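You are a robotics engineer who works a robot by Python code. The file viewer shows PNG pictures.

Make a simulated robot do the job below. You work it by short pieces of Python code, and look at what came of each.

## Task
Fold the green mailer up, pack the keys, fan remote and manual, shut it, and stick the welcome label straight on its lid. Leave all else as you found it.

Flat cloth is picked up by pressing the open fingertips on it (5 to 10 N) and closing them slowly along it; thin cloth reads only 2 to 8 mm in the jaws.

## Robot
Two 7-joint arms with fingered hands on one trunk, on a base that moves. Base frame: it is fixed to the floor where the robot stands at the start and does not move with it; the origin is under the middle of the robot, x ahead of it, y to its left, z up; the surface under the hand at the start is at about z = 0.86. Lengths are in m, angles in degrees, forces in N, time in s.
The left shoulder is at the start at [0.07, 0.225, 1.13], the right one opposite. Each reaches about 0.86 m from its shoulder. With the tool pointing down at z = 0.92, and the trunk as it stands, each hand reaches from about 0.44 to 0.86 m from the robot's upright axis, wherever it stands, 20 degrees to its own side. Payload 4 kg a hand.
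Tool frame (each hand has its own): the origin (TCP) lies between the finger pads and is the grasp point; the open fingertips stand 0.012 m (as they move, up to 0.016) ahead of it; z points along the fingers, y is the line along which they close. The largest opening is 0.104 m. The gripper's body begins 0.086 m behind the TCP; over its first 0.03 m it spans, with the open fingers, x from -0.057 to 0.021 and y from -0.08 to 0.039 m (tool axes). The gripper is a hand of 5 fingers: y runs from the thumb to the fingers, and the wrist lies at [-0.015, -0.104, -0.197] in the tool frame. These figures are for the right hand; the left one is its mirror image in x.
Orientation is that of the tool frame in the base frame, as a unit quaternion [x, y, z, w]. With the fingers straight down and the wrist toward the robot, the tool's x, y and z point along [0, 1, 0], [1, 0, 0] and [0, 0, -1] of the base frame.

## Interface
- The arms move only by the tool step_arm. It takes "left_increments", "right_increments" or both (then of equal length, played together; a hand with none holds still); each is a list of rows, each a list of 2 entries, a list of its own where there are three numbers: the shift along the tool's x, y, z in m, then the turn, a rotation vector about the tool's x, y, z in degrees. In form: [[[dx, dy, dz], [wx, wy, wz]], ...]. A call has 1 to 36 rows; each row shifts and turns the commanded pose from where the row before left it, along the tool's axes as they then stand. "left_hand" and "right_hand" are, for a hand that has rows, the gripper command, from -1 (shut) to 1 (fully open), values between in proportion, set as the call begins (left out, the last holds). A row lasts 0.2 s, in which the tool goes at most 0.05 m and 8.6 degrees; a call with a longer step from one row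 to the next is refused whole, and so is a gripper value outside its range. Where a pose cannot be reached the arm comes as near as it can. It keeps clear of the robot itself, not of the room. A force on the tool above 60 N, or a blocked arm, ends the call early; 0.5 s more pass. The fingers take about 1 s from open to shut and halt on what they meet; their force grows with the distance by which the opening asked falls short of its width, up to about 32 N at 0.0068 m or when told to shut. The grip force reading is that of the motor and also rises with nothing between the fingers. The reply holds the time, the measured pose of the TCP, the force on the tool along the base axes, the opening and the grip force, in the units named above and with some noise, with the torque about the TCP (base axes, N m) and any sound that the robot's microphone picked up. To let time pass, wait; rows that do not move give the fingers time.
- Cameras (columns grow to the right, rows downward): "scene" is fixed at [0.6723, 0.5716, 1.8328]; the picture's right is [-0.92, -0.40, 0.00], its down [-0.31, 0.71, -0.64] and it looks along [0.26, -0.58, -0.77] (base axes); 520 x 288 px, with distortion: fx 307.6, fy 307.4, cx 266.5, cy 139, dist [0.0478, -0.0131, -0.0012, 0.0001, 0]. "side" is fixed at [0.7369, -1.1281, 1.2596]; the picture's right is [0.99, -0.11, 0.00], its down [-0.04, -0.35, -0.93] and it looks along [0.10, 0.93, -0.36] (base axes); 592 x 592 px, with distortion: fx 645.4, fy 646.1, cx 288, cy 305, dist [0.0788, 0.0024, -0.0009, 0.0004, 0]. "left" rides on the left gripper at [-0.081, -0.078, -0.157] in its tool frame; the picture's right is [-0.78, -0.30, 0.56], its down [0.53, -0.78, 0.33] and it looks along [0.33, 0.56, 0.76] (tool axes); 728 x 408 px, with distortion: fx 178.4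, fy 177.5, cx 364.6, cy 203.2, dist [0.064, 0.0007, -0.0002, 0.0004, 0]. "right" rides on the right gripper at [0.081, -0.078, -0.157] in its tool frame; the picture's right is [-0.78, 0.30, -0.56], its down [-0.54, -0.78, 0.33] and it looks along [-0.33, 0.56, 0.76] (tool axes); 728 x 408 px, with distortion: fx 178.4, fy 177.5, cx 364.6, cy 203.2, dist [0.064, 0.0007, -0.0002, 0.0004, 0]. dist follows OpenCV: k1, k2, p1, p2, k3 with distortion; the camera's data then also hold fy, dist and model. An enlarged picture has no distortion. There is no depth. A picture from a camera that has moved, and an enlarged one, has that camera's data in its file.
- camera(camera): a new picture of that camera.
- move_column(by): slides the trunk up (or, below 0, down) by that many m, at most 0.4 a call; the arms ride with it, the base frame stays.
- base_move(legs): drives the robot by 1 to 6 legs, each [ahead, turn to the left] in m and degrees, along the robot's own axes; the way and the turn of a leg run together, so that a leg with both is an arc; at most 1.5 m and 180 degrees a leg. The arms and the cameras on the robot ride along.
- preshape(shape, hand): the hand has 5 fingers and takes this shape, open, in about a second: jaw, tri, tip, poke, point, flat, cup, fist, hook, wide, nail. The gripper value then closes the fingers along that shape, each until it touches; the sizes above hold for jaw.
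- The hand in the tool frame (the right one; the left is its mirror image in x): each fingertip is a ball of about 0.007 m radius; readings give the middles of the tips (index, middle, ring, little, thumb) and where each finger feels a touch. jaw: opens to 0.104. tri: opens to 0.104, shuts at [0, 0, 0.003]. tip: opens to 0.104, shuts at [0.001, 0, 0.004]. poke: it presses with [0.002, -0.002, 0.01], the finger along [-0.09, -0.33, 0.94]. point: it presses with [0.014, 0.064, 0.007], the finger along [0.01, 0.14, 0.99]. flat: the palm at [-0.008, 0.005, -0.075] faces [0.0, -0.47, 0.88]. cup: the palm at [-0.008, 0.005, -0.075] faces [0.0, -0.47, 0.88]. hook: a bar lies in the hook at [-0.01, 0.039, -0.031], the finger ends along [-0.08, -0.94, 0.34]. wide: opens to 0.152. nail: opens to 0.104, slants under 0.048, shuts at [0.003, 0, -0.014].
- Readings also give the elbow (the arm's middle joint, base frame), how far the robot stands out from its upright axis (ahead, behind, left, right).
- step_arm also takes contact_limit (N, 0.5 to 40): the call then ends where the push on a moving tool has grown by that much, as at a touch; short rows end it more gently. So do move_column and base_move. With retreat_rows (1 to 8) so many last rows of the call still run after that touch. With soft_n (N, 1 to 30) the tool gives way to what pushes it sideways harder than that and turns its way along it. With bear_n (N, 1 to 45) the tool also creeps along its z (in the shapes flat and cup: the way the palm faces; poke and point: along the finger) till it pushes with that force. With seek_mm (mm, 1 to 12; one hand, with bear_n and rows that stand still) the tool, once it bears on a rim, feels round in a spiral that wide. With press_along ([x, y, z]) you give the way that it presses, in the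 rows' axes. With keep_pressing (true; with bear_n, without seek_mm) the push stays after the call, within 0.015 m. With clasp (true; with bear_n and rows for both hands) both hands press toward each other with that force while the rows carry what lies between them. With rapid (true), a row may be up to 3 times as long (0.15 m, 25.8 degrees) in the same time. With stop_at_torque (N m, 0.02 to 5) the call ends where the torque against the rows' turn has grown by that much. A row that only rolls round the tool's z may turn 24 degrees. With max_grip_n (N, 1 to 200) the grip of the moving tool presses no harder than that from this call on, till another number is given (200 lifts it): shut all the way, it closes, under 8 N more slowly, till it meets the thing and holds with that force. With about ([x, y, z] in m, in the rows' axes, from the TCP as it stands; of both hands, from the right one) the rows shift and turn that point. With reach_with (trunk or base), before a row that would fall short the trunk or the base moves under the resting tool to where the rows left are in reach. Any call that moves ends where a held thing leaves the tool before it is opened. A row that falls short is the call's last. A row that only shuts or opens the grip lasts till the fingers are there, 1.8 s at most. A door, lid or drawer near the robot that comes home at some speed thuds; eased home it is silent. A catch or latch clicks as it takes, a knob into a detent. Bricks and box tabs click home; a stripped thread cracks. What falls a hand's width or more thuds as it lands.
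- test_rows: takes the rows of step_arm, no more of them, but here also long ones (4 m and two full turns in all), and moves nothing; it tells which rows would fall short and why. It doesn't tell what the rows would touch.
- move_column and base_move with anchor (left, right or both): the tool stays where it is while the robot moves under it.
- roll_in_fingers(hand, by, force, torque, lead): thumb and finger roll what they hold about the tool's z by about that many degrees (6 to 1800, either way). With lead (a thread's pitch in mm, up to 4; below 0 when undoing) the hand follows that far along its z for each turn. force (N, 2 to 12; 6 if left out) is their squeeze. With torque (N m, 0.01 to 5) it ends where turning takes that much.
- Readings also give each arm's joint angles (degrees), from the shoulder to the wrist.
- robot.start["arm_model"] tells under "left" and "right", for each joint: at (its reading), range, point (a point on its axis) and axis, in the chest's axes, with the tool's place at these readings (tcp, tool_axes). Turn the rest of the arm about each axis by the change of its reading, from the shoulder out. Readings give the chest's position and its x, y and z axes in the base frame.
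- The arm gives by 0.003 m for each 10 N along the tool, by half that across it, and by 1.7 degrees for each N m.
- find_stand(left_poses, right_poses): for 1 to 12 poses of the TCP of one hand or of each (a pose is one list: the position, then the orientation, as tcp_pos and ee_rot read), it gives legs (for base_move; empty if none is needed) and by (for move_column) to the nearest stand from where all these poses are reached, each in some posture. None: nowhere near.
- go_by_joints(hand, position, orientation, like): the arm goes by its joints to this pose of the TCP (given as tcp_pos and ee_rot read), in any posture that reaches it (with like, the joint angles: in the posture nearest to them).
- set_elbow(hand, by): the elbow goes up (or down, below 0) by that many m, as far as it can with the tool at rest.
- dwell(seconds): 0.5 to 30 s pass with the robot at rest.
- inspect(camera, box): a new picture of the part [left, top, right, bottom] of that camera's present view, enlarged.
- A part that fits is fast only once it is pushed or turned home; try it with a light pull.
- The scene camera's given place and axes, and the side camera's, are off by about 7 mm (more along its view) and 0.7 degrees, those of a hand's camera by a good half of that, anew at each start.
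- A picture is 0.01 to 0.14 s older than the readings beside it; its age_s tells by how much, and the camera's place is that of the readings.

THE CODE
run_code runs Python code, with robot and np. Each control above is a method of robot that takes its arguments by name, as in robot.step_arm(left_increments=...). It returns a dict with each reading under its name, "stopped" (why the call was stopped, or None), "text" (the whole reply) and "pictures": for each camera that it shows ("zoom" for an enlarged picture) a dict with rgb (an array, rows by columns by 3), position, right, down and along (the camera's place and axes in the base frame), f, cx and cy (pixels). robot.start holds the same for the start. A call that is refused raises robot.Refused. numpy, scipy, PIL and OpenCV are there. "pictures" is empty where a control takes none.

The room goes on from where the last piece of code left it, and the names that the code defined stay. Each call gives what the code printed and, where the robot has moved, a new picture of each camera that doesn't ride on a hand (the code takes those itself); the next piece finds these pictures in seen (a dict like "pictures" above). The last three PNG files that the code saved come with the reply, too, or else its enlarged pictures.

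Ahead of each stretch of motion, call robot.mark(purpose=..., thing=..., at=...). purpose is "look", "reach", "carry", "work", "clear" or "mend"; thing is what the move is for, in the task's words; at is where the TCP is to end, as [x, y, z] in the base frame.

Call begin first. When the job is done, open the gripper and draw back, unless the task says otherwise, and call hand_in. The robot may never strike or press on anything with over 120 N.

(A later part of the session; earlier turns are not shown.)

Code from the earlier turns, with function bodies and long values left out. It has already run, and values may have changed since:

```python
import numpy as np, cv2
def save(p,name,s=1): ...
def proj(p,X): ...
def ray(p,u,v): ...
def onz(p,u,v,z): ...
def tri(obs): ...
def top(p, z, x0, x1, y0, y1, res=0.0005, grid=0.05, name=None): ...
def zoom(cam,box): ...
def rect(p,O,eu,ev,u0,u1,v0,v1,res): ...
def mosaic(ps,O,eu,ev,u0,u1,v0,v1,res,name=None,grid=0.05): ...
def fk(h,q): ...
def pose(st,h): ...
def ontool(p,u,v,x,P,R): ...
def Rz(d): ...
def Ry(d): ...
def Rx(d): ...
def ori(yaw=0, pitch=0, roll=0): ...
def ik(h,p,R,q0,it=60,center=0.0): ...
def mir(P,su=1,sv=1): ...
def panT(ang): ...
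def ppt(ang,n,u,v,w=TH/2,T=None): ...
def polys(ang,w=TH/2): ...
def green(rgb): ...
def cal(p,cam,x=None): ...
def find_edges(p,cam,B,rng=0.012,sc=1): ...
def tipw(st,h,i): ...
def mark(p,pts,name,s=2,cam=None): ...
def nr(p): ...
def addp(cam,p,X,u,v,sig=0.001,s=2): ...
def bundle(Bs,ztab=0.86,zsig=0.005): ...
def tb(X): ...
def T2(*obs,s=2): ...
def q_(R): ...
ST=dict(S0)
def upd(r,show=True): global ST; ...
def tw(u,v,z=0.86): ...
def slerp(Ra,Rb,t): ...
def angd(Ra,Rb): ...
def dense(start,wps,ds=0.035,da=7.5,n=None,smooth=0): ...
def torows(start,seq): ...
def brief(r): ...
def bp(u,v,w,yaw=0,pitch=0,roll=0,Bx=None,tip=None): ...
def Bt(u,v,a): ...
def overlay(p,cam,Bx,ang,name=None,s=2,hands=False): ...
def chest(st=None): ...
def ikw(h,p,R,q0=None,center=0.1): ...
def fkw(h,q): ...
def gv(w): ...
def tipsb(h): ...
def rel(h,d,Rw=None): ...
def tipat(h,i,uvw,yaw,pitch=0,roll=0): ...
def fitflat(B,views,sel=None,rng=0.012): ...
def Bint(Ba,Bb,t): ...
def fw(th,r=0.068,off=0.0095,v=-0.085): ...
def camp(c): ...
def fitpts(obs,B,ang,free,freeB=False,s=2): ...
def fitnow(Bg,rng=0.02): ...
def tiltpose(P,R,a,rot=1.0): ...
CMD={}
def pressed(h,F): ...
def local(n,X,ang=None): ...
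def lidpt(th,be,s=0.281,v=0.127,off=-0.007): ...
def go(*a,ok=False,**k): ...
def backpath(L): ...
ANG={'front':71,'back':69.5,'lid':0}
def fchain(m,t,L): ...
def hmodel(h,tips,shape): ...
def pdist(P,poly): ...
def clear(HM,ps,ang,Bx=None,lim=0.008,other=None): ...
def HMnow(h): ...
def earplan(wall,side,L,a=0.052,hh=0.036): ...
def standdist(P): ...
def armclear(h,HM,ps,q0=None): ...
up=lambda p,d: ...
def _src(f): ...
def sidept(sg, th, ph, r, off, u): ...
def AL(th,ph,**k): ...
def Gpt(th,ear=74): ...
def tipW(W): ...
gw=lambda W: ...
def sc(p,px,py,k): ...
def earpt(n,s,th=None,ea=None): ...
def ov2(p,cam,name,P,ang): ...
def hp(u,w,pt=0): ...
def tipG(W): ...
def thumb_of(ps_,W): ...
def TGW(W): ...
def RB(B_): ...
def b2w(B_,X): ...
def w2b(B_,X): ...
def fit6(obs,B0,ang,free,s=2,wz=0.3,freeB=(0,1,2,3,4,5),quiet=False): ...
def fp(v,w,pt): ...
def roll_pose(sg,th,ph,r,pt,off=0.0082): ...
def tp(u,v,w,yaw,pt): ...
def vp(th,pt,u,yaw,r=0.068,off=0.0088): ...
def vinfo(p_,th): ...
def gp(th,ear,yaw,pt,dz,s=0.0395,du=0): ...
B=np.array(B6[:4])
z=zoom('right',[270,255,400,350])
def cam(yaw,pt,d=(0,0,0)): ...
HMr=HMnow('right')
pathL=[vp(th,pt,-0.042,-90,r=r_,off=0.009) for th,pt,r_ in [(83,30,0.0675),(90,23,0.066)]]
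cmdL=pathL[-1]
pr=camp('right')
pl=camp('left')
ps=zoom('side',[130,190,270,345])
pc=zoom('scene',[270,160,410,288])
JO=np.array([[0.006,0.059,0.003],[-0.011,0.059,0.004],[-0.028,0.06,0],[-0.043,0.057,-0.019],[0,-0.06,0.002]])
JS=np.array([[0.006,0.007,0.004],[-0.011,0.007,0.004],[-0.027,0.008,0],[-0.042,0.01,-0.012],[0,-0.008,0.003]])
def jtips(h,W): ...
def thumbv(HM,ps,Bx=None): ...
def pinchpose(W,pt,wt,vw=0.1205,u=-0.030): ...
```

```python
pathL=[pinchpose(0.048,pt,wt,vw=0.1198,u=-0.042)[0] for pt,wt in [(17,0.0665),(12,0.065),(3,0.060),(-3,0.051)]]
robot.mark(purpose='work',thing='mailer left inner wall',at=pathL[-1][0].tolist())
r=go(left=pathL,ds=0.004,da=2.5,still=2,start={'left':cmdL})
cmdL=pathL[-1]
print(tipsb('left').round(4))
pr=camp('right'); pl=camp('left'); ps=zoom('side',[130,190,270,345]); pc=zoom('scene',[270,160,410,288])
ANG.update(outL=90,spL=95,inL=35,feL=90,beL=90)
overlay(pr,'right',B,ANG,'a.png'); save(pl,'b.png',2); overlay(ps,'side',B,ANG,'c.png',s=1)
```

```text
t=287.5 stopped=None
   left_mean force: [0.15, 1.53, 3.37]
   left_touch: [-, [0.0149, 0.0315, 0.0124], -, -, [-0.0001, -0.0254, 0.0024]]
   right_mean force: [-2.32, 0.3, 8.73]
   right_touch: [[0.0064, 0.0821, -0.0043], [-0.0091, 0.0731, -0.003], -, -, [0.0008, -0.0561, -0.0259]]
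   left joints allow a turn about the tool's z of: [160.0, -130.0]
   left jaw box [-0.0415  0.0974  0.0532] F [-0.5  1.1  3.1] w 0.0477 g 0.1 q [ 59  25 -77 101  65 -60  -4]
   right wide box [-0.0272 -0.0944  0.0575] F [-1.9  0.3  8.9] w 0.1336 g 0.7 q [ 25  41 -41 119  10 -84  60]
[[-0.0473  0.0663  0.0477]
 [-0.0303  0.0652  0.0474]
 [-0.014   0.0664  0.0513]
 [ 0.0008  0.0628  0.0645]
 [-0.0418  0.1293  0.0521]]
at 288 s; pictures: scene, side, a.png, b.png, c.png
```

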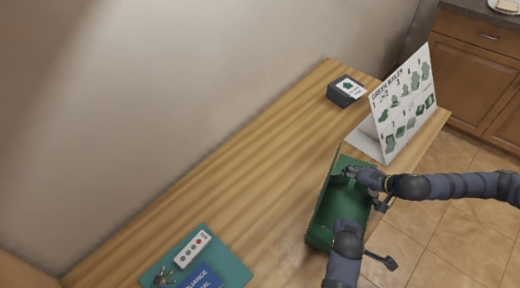

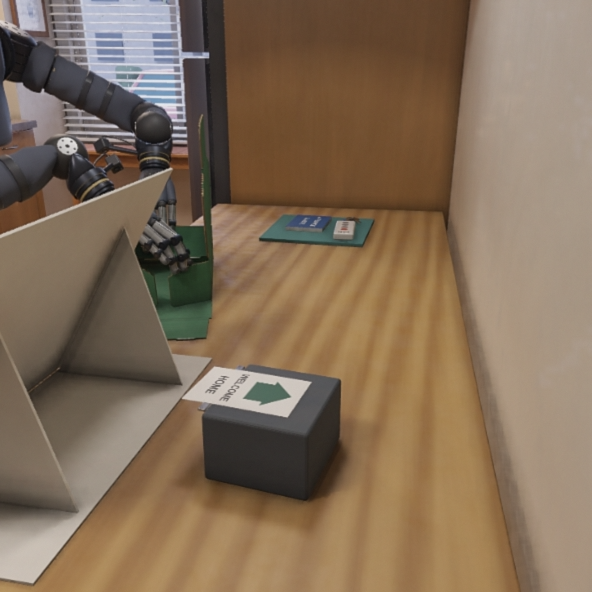

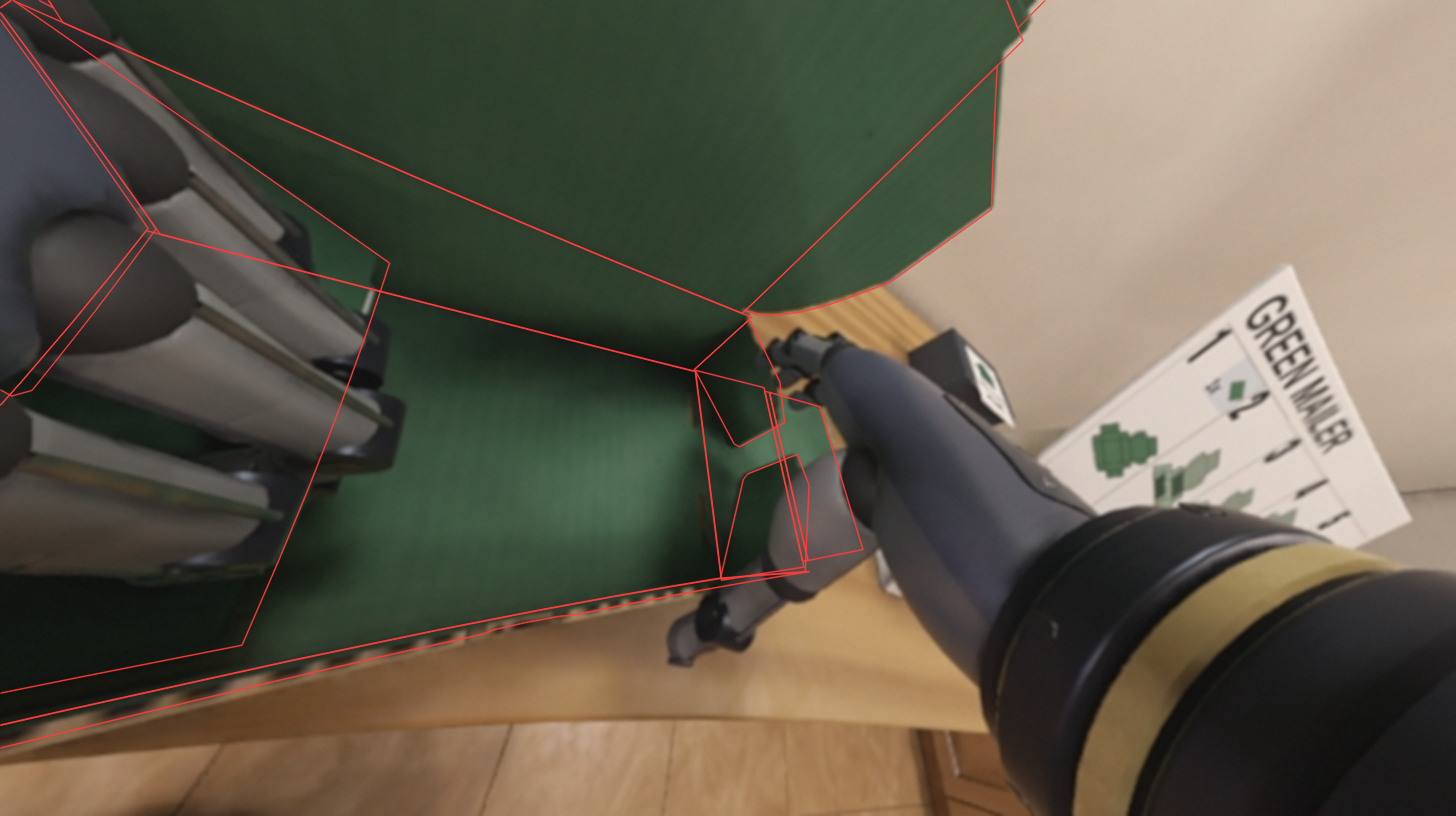

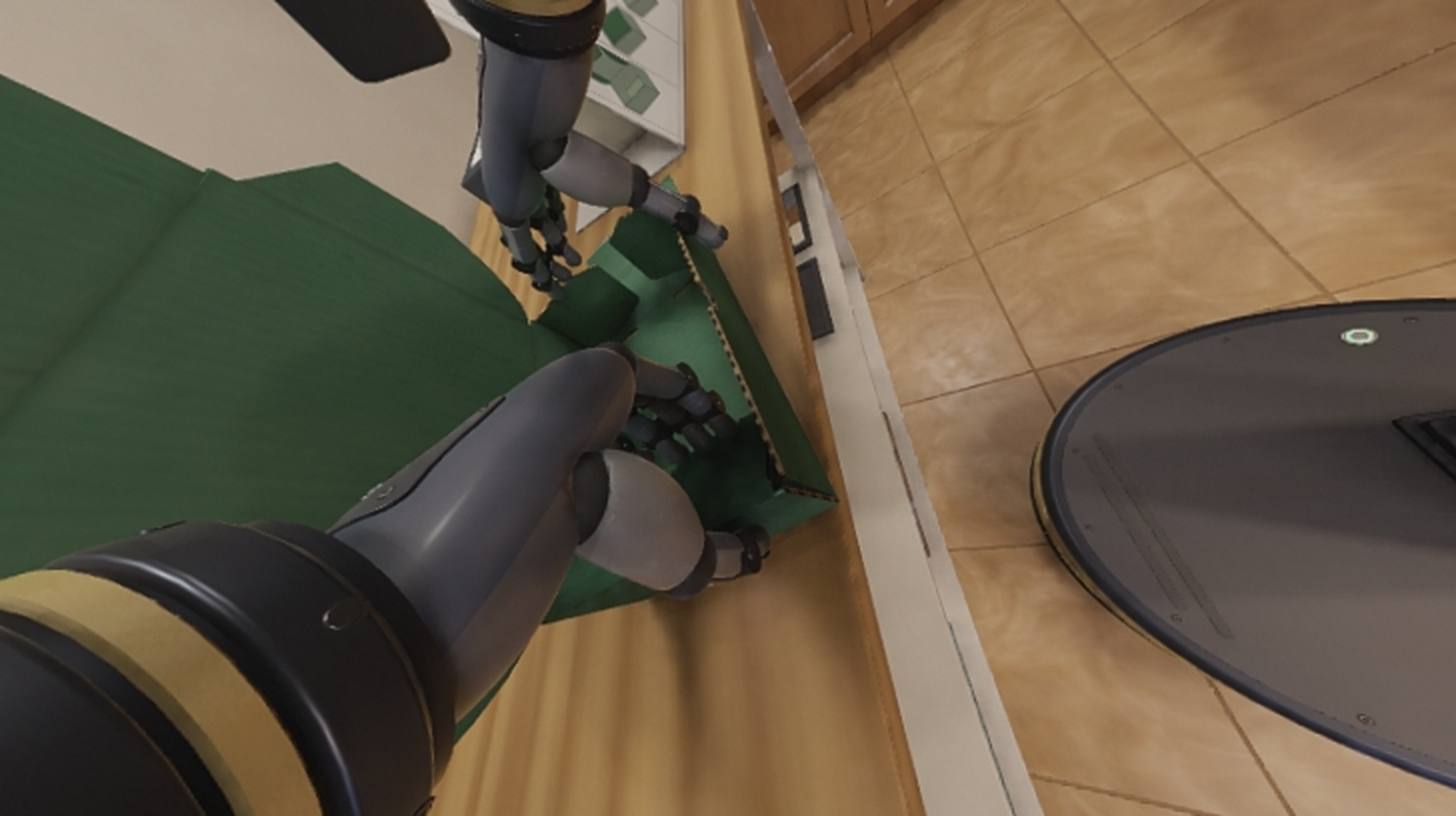

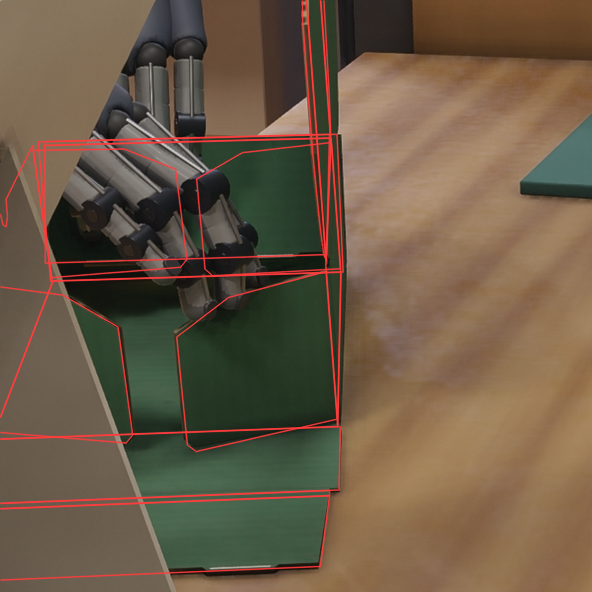

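```python
def st(h='left'):
    T=tipsb(h); print('   W',ST[h+'_gripper_width'],'g',ST[h+'_grasp_force'],'fing',T[:2].mean(0).round(4),'thumb',T[4].round(4),'tips y',np.array(ST[h+'_fingertips'])[:,1])
p1=up(cmdL,(0,0.003,-0.001))
r=go(left=[p1],ds=0.004,start={'left':cmdL},quiet=True); cmdL=p1
p2=up(pinchpose(0.038,-4,0.048,vw=0.1205,u=-0.042)[0],(0,0.003,0))
r=go(left=[p2],ds=0.004,still=2,start={'left':cmdL},left_hand=gv(0.038),max_grip_n=12); cmdL=p2; st()
```

```text
t=289.5 stopped=None
   left_mean force: [-0.02, -0.78, 0.86]
   left_touch: [[-0.0064, 0.0224, 0.0083], [0.0146, 0.026, 0.0104], -, -, [0.0004, -0.0182, 0.0014]]
   right_mean force: [-2.33, 1.11, 9.13]
   right_touch: [[0.0073, 0.0817, -0.0042], [-0.0091, 0.0733, -0.003], -, -, [0.0002, -0.0567, -0.0266]]
   left joints allow a turn about the tool's z of: [170.0, -130.0]
   left jaw box [-0.0421  0.1053  0.0486] F [-0.   0.4  1. ] w 0.0402 g 7.9 q [ 59  26 -77 102  65 -61  -4]
   right wide box [-0.0271 -0.0946  0.0575] F [-2.4  0.8  9.7] w 0.1337 g 0.5 q [ 25  41 -41 119  10 -84  60]
   W 0.0402 g 7.9 fing [-0.0394  0.0783  0.0425] thumb [-0.0426  0.1294  0.0481] tips y [ 0.0269  0.0279  0.0255  0.0252 -0.024 ]
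at 289 s; pictures: scene, side
```

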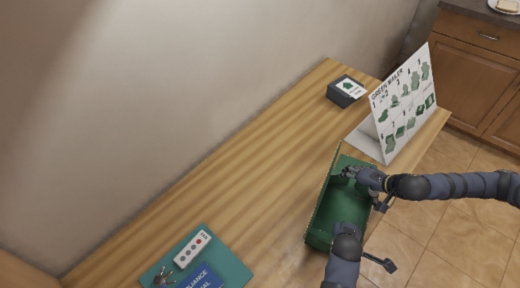

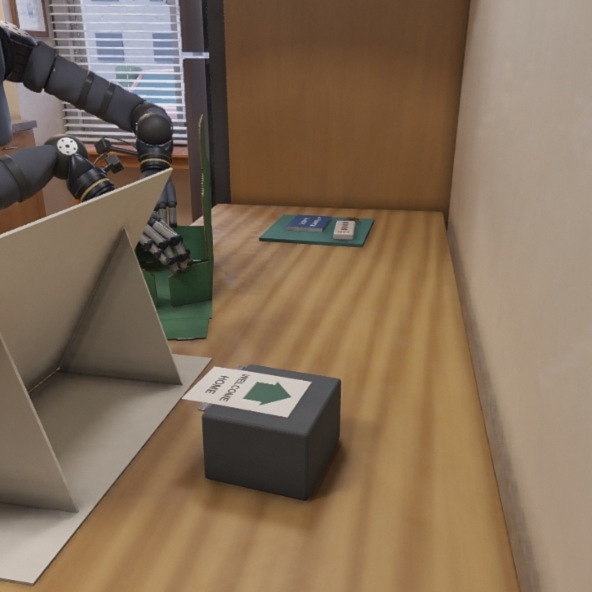

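```python
for W,pt,wt in [(0.031,-5,0.047),(0.024,-6.5,0.046)]:
    p2=up(pinchpose(W,pt,wt,vw=0.1205,u=-0.042)[0],(0,0.003,0))
    r=go(left=[p2],ds=0.01,still=1,start={'left':cmdL},left_hand=gv(W),max_grip_n=12); cmdL=p2; st()
pr=camp('right'); pl=camp('left'); ps=zoom('side',[130,190,270,345])
ANG.update(outL=90,spL=95,inL=62,feL=90,beL=90)
overlay(pr,'right',B,ANG,'a.png'); save(pl,'b.png',2); overlay(ps,'side',B,ANG,'c.png',s=1)
```

```text
t=290.4 stopped=None
   left_touch: [[-0.0065, 0.0153, 0.0065], -, -, -, [-0.0006, -0.0109, 0.0006]]
   right_touch: [[0.0061, 0.0822, -0.0047], [-0.0083, 0.0717, -0.0033], -, -, [-0.0004, -0.0553, -0.026]]
   left joints allow a turn about the tool's z of: [170.0, -130.0]
   left jaw box [-0.0414  0.1097  0.0476] F [-0.7  3.   2.1] w 0.0301 g 6.8 q [ 60  26 -78 102  65 -62  -4]
   right wide box [-0.0269 -0.0945  0.0572] F [-1.6  0.1  8.4] w 0.1337 g 0.1 q [ 25  41 -41 119  10 -84  60]
   W 0.0301 g 6.8 fing [-0.0392  0.0896  0.0424] thumb [-0.0423  0.1264  0.0472] tips y [ 0.02    0.0212  0.0209  0.0213 -0.0166]
t=291.4 stopped=None
   left_touch: [[-0.0057, 0.013, 0.0053], [0.0112, 0.0127, 0.0046], -, -, [-0.0016, -0.0083, 0.0004]]
   right_touch: [[0.0065, 0.082, -0.0037], [-0.0076, 0.0735, -0.004], -, -, [0.0015, -0.0555, -0.0264]]
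   left joints allow a turn about the tool's z of: [160.0, -130.0]
   left jaw box [-0.0425  0.1114  0.0471] F [-0.1  2.3  1.6] w 0.0235 g 4.3 q [ 60  26 -78 101  66 -63  -4]
   right wide box [-0.0272 -0.0947  0.0572] F [-2.   1.   7.3] w 0.1335 g 0.9 q [ 25  41 -41 119  10 -84  60]
   W 0.0235 g 4.3 fing [-0.0405  0.0945  0.0414] thumb [-0.0437  0.1252  0.0471] tips y [ 0.0169  0.018   0.0179  0.0173 -0.0137]
at 291 s; pictures: scene, side, a.png, b.png, c.png
```

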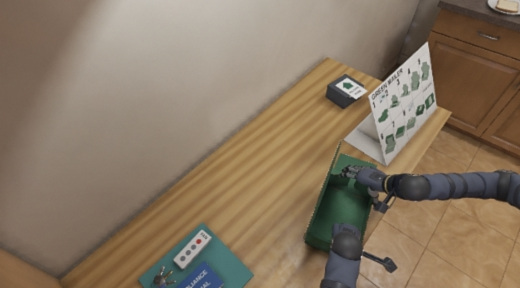

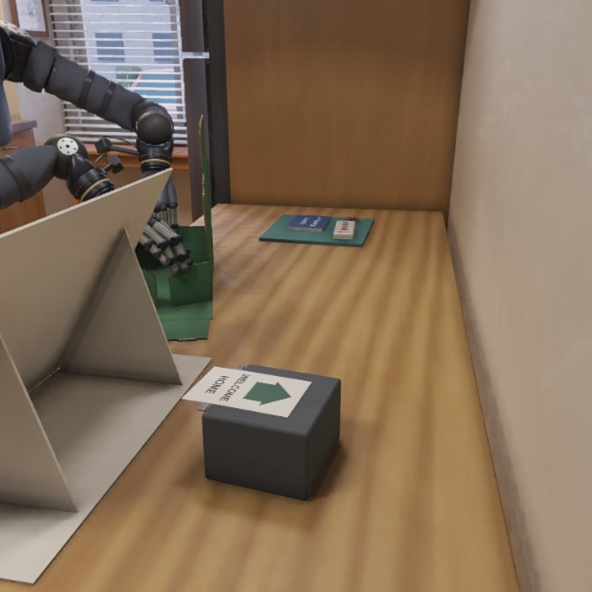

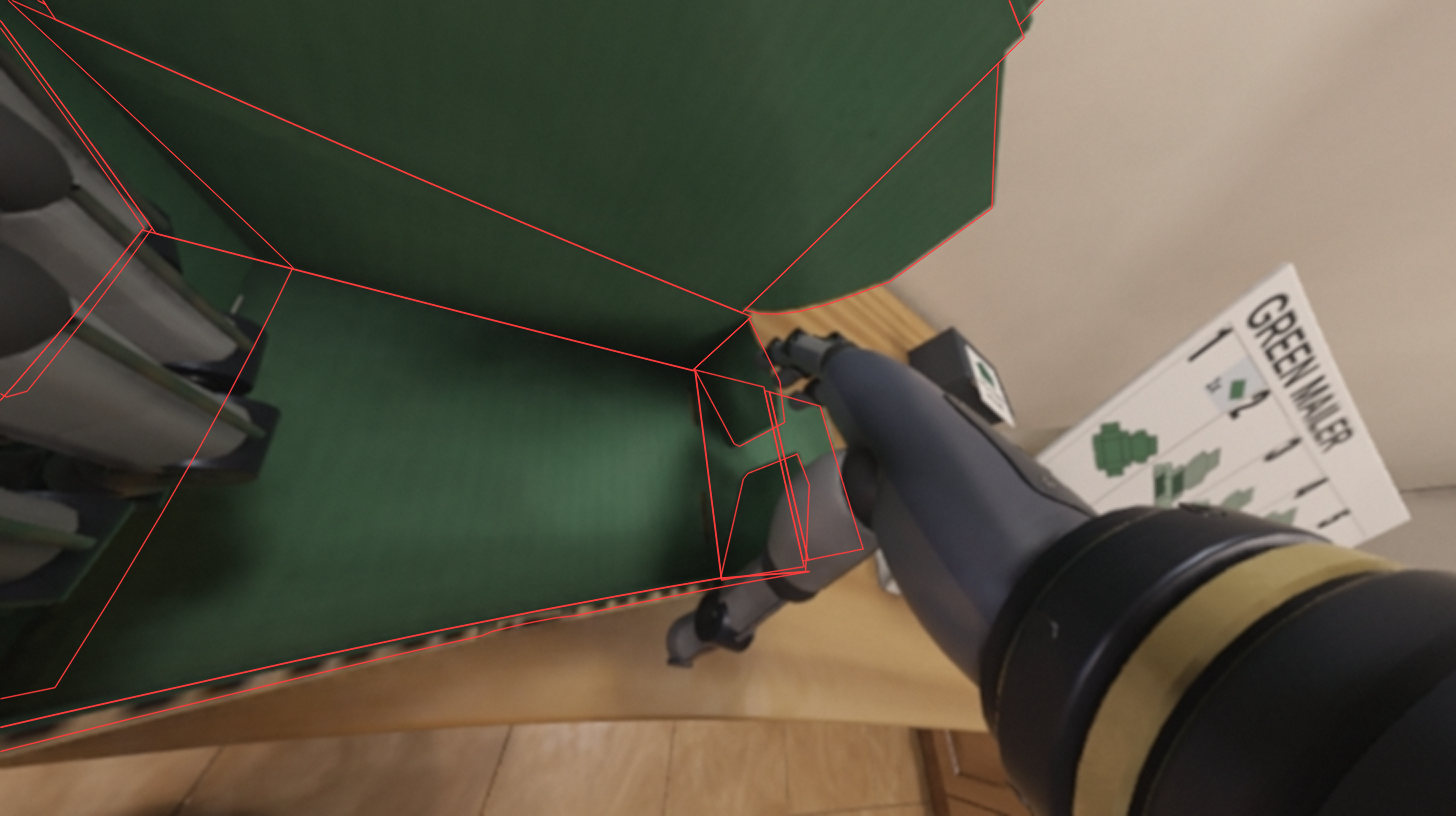

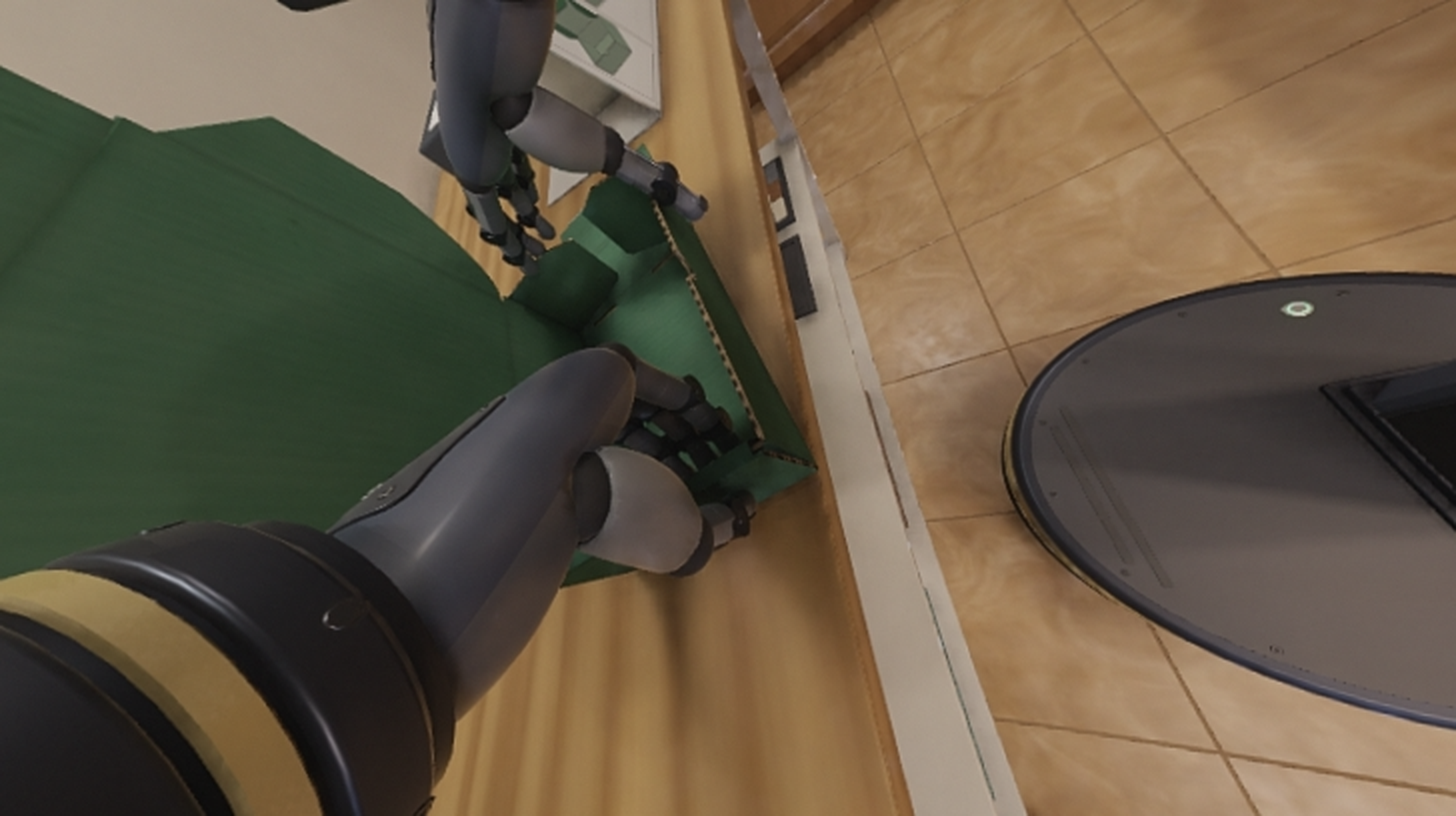

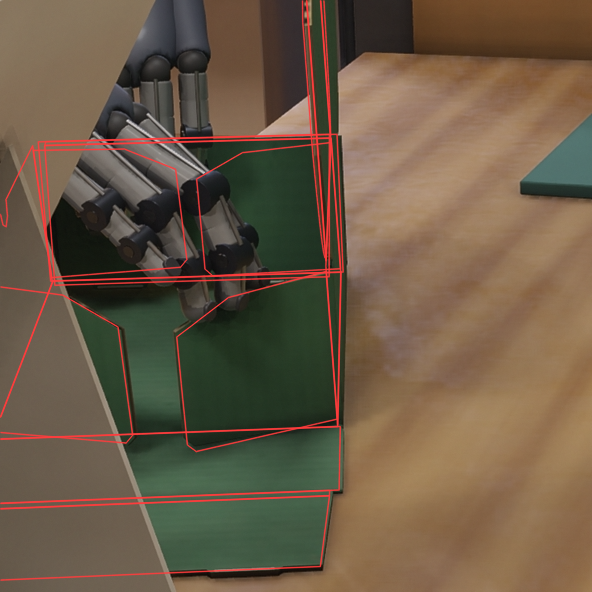

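```python
p1=up(cmdL,(0,0.003,0))
r=go(left=[p1],ds=0.01,start={'left':cmdL},quiet=True); cmdL=p1
p2=up(cmdL,(0,0.002,0))
r=go(left=[p2],ds=0.01,still=2,start={'left':cmdL},left_hand=gv(0.016),max_grip_n=14); cmdL=p2; st()
pr=camp('right'); ps=zoom('side',[130,190,270,345])
ANG.update(outL=90,spL=90,inL=82,feL=90,beL=90)
z=zoom('right',[0,60,220,360]); save(z,'a.png',1); overlay(ps,'side',B,ANG,'c.png',s=1)
```

```text
t=292.5 stopped=stopped in row 1 (left hand): the held thing left the tool; the commanded pose is now the measured one
   left_touch: [[-0.0063, 0.0136, 0.0076], [0.011, 0.0148, 0.0067], -, -, -]
   right_touch: [[0.0063, 0.0801, -0.0025], [-0.0069, 0.0712, -0.0031], -, -, [0.0008, -0.0548, -0.027]]
   left joints allow a turn about the tool's z of: [170.0, -130.0]
   stopped in row 1 (left hand): the held thing left the tool; the commanded pose is now the measured one
   left jaw box [-0.0415  0.1104  0.0493] F [ 0.9 -2.1  0.9] w 0.0226 g 0.1 q [ 60  26 -78 102  65 -63  -3]
   right wide box [-0.0263 -0.0944  0.0573] F [ 0.3 -0.4  3.1] w 0.1331 g 0.8 q [ 24  41 -41 120   9 -83  60]
Traceback (most recent call last):
  File "code146", line 3, in <module>
    r=go(left=[p1],ds=0.01,start={'left':cmdL},quiet=True); cmdL=p1
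  File "code48", line 7, in go
    raise RuntimeError('stopped: %s'%r['stopped'])
RuntimeError: stopped: stopped in row 1 (left hand): the held thing left the tool; the commanded pose is now the measured one
at 293 s; pictures: scene, side
```

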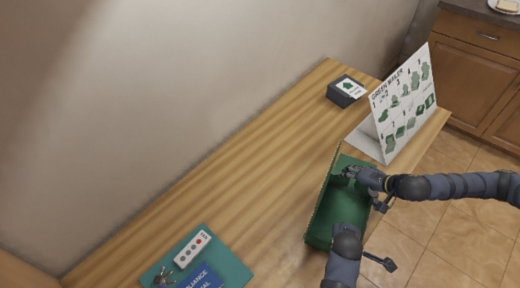

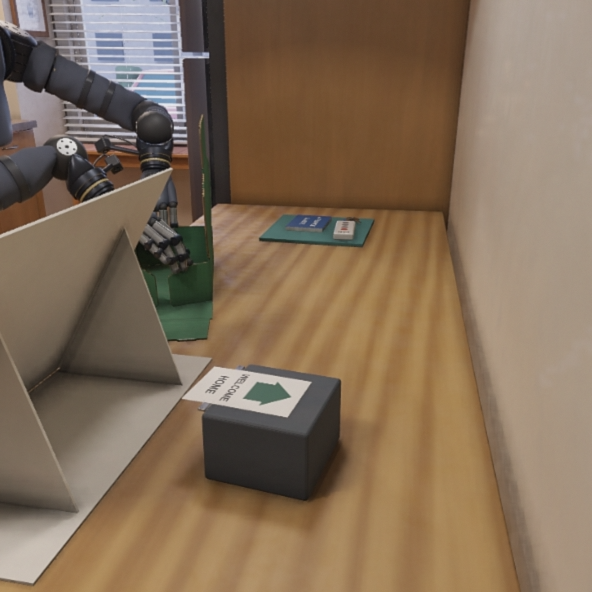

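```python
st(); print(tipsb('right'))
pr=camp('right'); pl=camp('left'); ps=zoom('side',[130,190,270,345])
z=zoom('right',[0,60,220,360]); save(z,'a.png',2); z2=zoom('left',[330,190,440,290]); save(z2,'b.png',1.5); overlay(ps,'side',B,ANG,'c.png',s=1)
```

```text
W 0.0226 g 0.1 fing [-0.0387  0.0913  0.0428] thumb [-0.0413  0.1299  0.0489] tips y [ 0.02    0.0196  0.0202  0.0223 -0.0193]
[[ 0.0425 -0.1205  0.0753]
 [ 0.0335 -0.1368  0.0731]
 [ 0.0218 -0.1489  0.0718]
 [ 0.0098 -0.1604  0.0902]
 [-0.0932 -0.0615  0.0541]]
at 293 s; pictures: a.png, b.png, c.png
```

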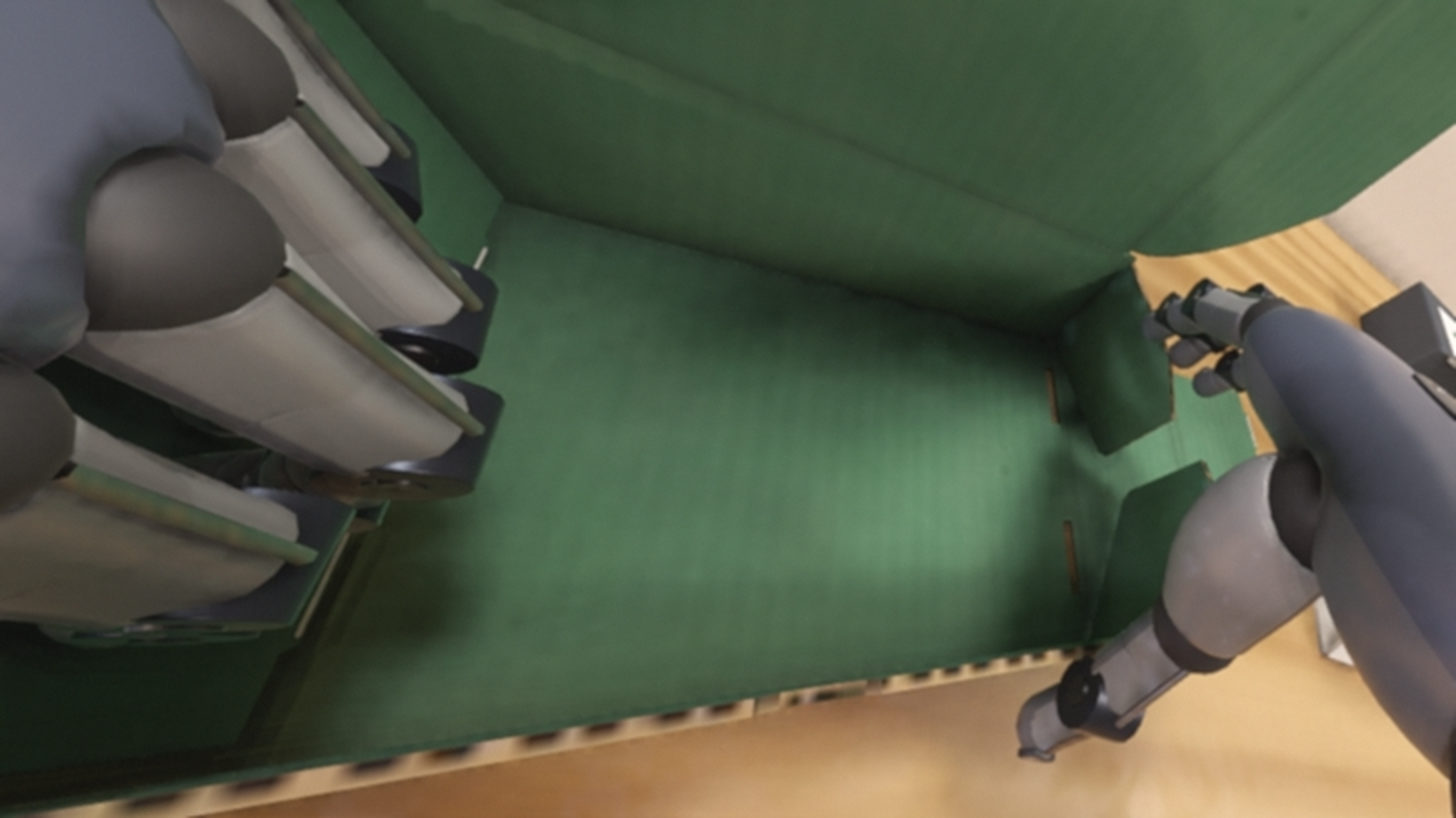

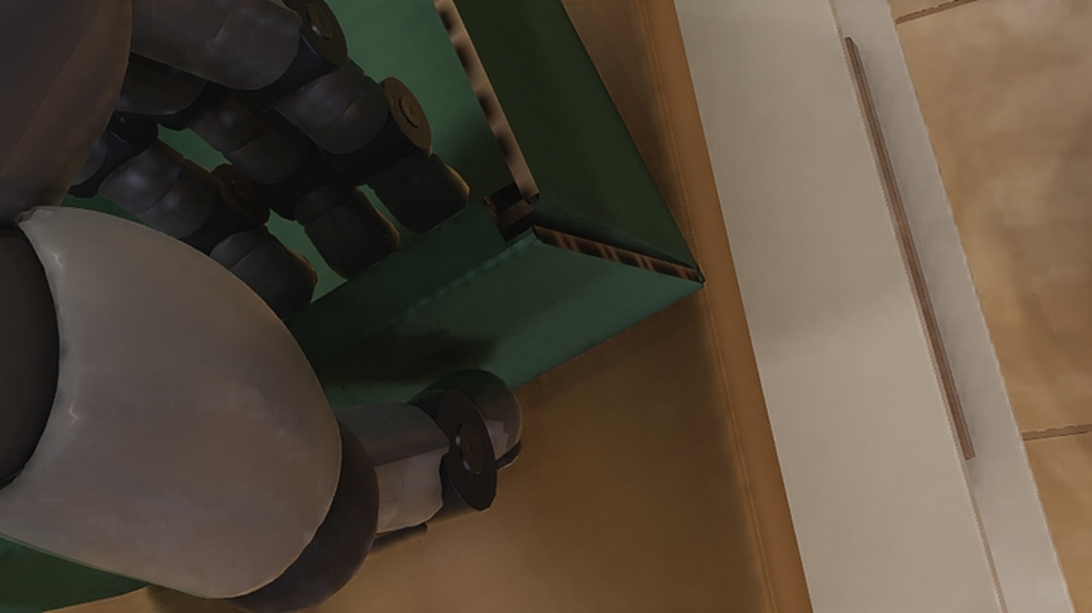

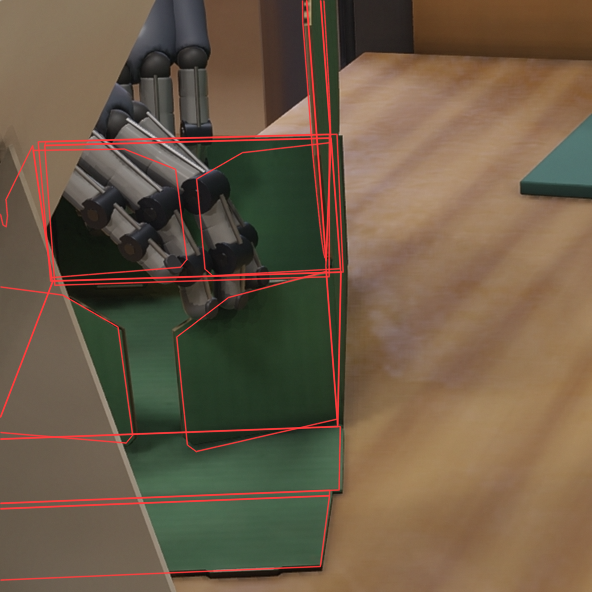

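```python
cmdR=cam(-26.5,5.5,(0.0015,0,0.001))
p2=up(pose(ST,'left'),(0,0.0045,-0.002))
r=go(left=[p2],right=[cmdR],ds=0.01,still=3,left_hand=gv(0.012),max_grip_n=14,ok=True); cmdL=p2; st()
pr=camp('right'); ps=zoom('side',[130,190,270,345])
z=zoom('right',[0,60,220,360]); save(z,'a.png',2); z2=zoom('left',[330,190,440,290]); save(z2,'b.png',1.5); save(ps,'c.png')
```

```text
t=293.9 stopped=None
   left_mean force: [1.05, -2.44, 0.24]
   left_touch: [[-0.0065, 0.0114, 0.0052], [0.0107, 0.0106, 0.0051], [0.0264, 0.0102, 0.0018], -, [0.0001, -0.0043, 0.0004]]
   right_mean force: [-3.26, 0.75, 8.79]
   right_touch: [[0.0071, 0.0822, -0.0029], [-0.0083, 0.074, -0.0026], -, -, [0.0011, -0.0579, -0.0222]]
   left joints allow a turn about the tool's z of: [170.0, -140.0]
   right joints allow a turn about the tool's z of: [40.0, -240.0]
   left jaw box [-0.0416  0.1147  0.0472] F [ 1.3 -2.6  0.8] w 0.0182 g 14.1 q [ 60  27 -78 102  65 -62  -4]
   right wide box [-0.0257 -0.0956  0.0594] F [-2.7  0.8  8.7] w 0.1332 g 0.1 q [ 26  40 -40 119  11 -85  59]
   W 0.0182 g 14.1 fing [-0.0392  0.0991  0.0418] thumb [-0.042   0.1245  0.0476] tips y [ 0.0164  0.0158  0.016   0.0144 -0.0097]
at 294 s; pictures: scene, side, a.png, b.png, c.png
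```

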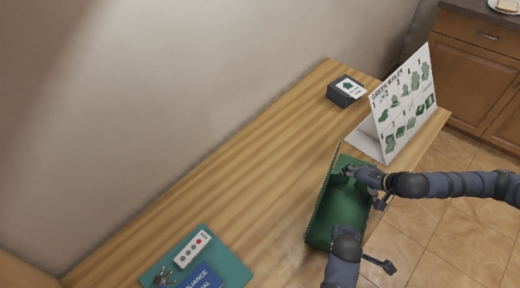

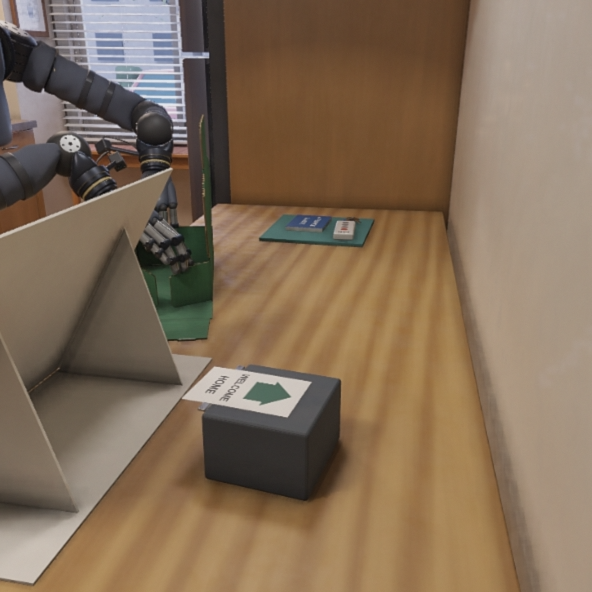

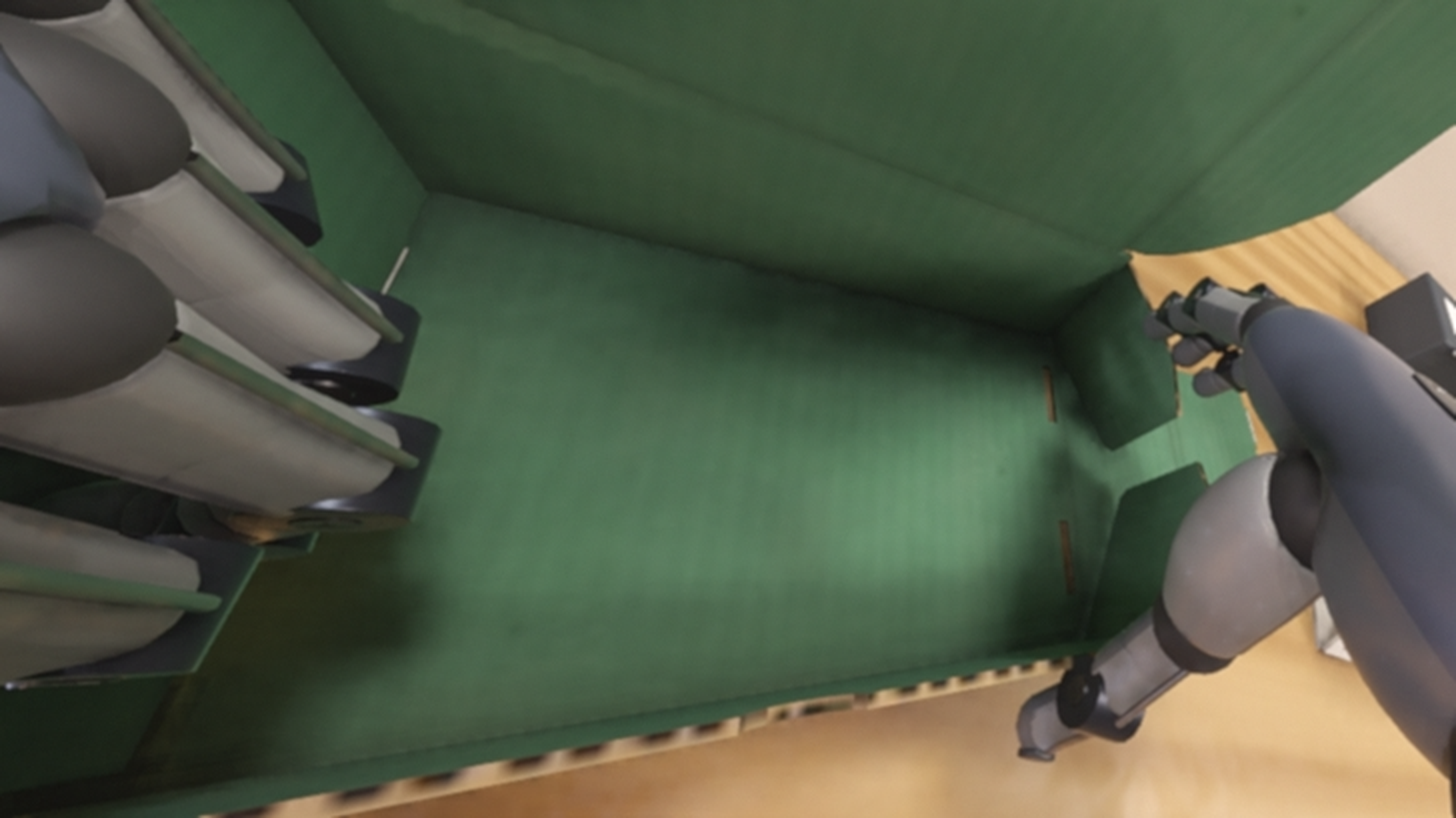

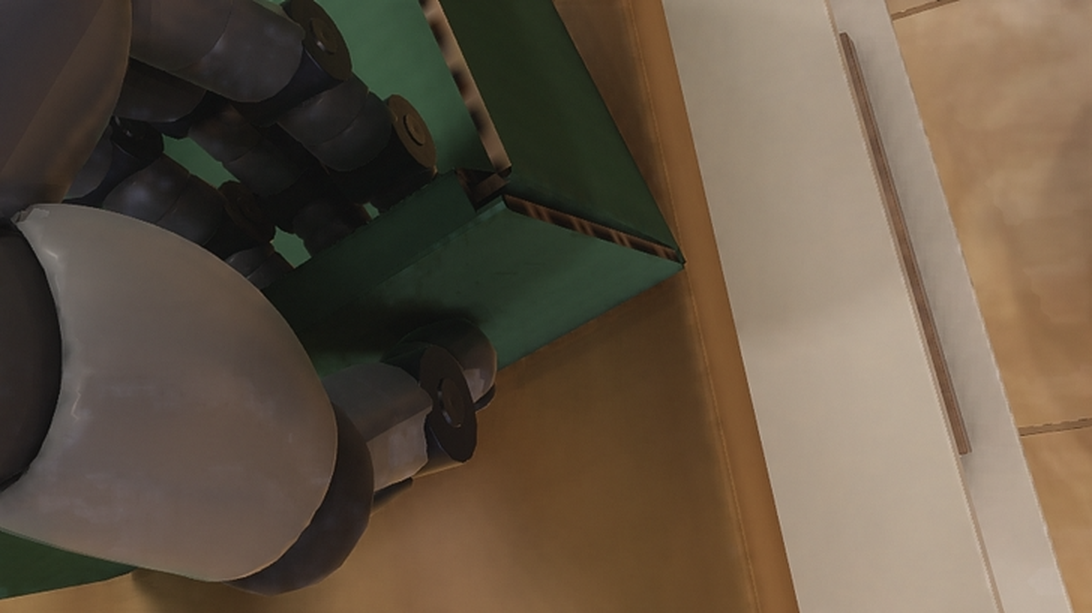

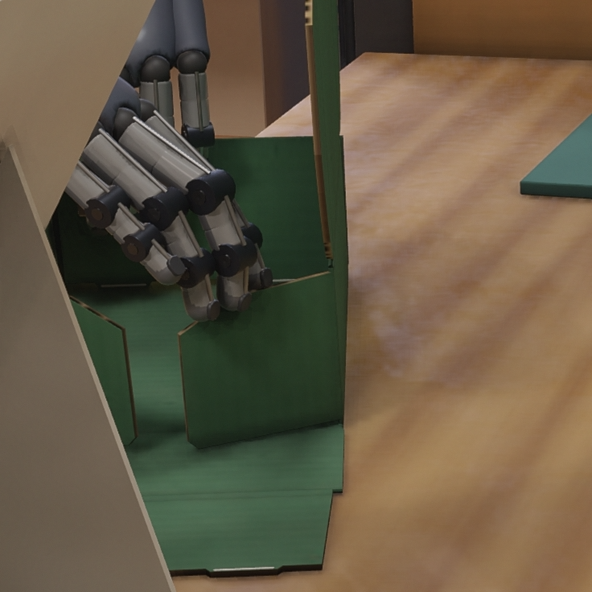

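```python
r=go(left=[up(cmdL,(0,-0.0003,0))],ds=0.01,still=3,start={'left':cmdL},left_hand=-1,max_grip_n=26,ok=True); cmdL=CMD['left']; st()
pr=camp('right'); ps=zoom('side',[130,190,270,345])
z=zoom('right',[0,60,220,360]); save(z,'a.png',2); z2=zoom('left',[330,190,440,290]); save(z2,'b.png',1.5); save(ps,'c.png')
```

```text
t=295.0 stopped=None
   left_mean force: [0.76, -0.46, -0.15]
   left_touch: [[-0.0059, 0.0083, 0.0039], [0.0106, 0.0078, 0.0046], [0.0279, 0.0073, 0.0002], [0.0436, 0.006, -0.011], [-0.001, -0.0019, 0.0007]]
   right_mean force: [-2.55, 0.2, 8.2]
   right_touch: [[0.0068, 0.0816, -0.0039], [-0.0079, 0.0733, -0.0029], -, -, [0.0007, -0.0575, -0.0241]]
   left joints allow a turn about the tool's z of: [170.0, -140.0]
   left jaw box [-0.043   0.1157  0.0446] F [ 0.8 -0.6  0.2] w 0.0115 g 26.3 q [ 60  27 -78 102  65 -63  -4]
   right wide box [-0.0254 -0.0955  0.0592] F [-3.2 -0.4  9.3] w 0.1331 g 0.3 q [ 26  40 -40 118  11 -85  59]
   W 0.0115 g 26.3 fing [-0.0402  0.1035  0.0404] thumb [-0.0436  0.1224  0.0437] tips y [ 0.012   0.0132  0.0133  0.0112 -0.0065]
at 295 s; pictures: scene, side, a.png, b.png, c.png
```

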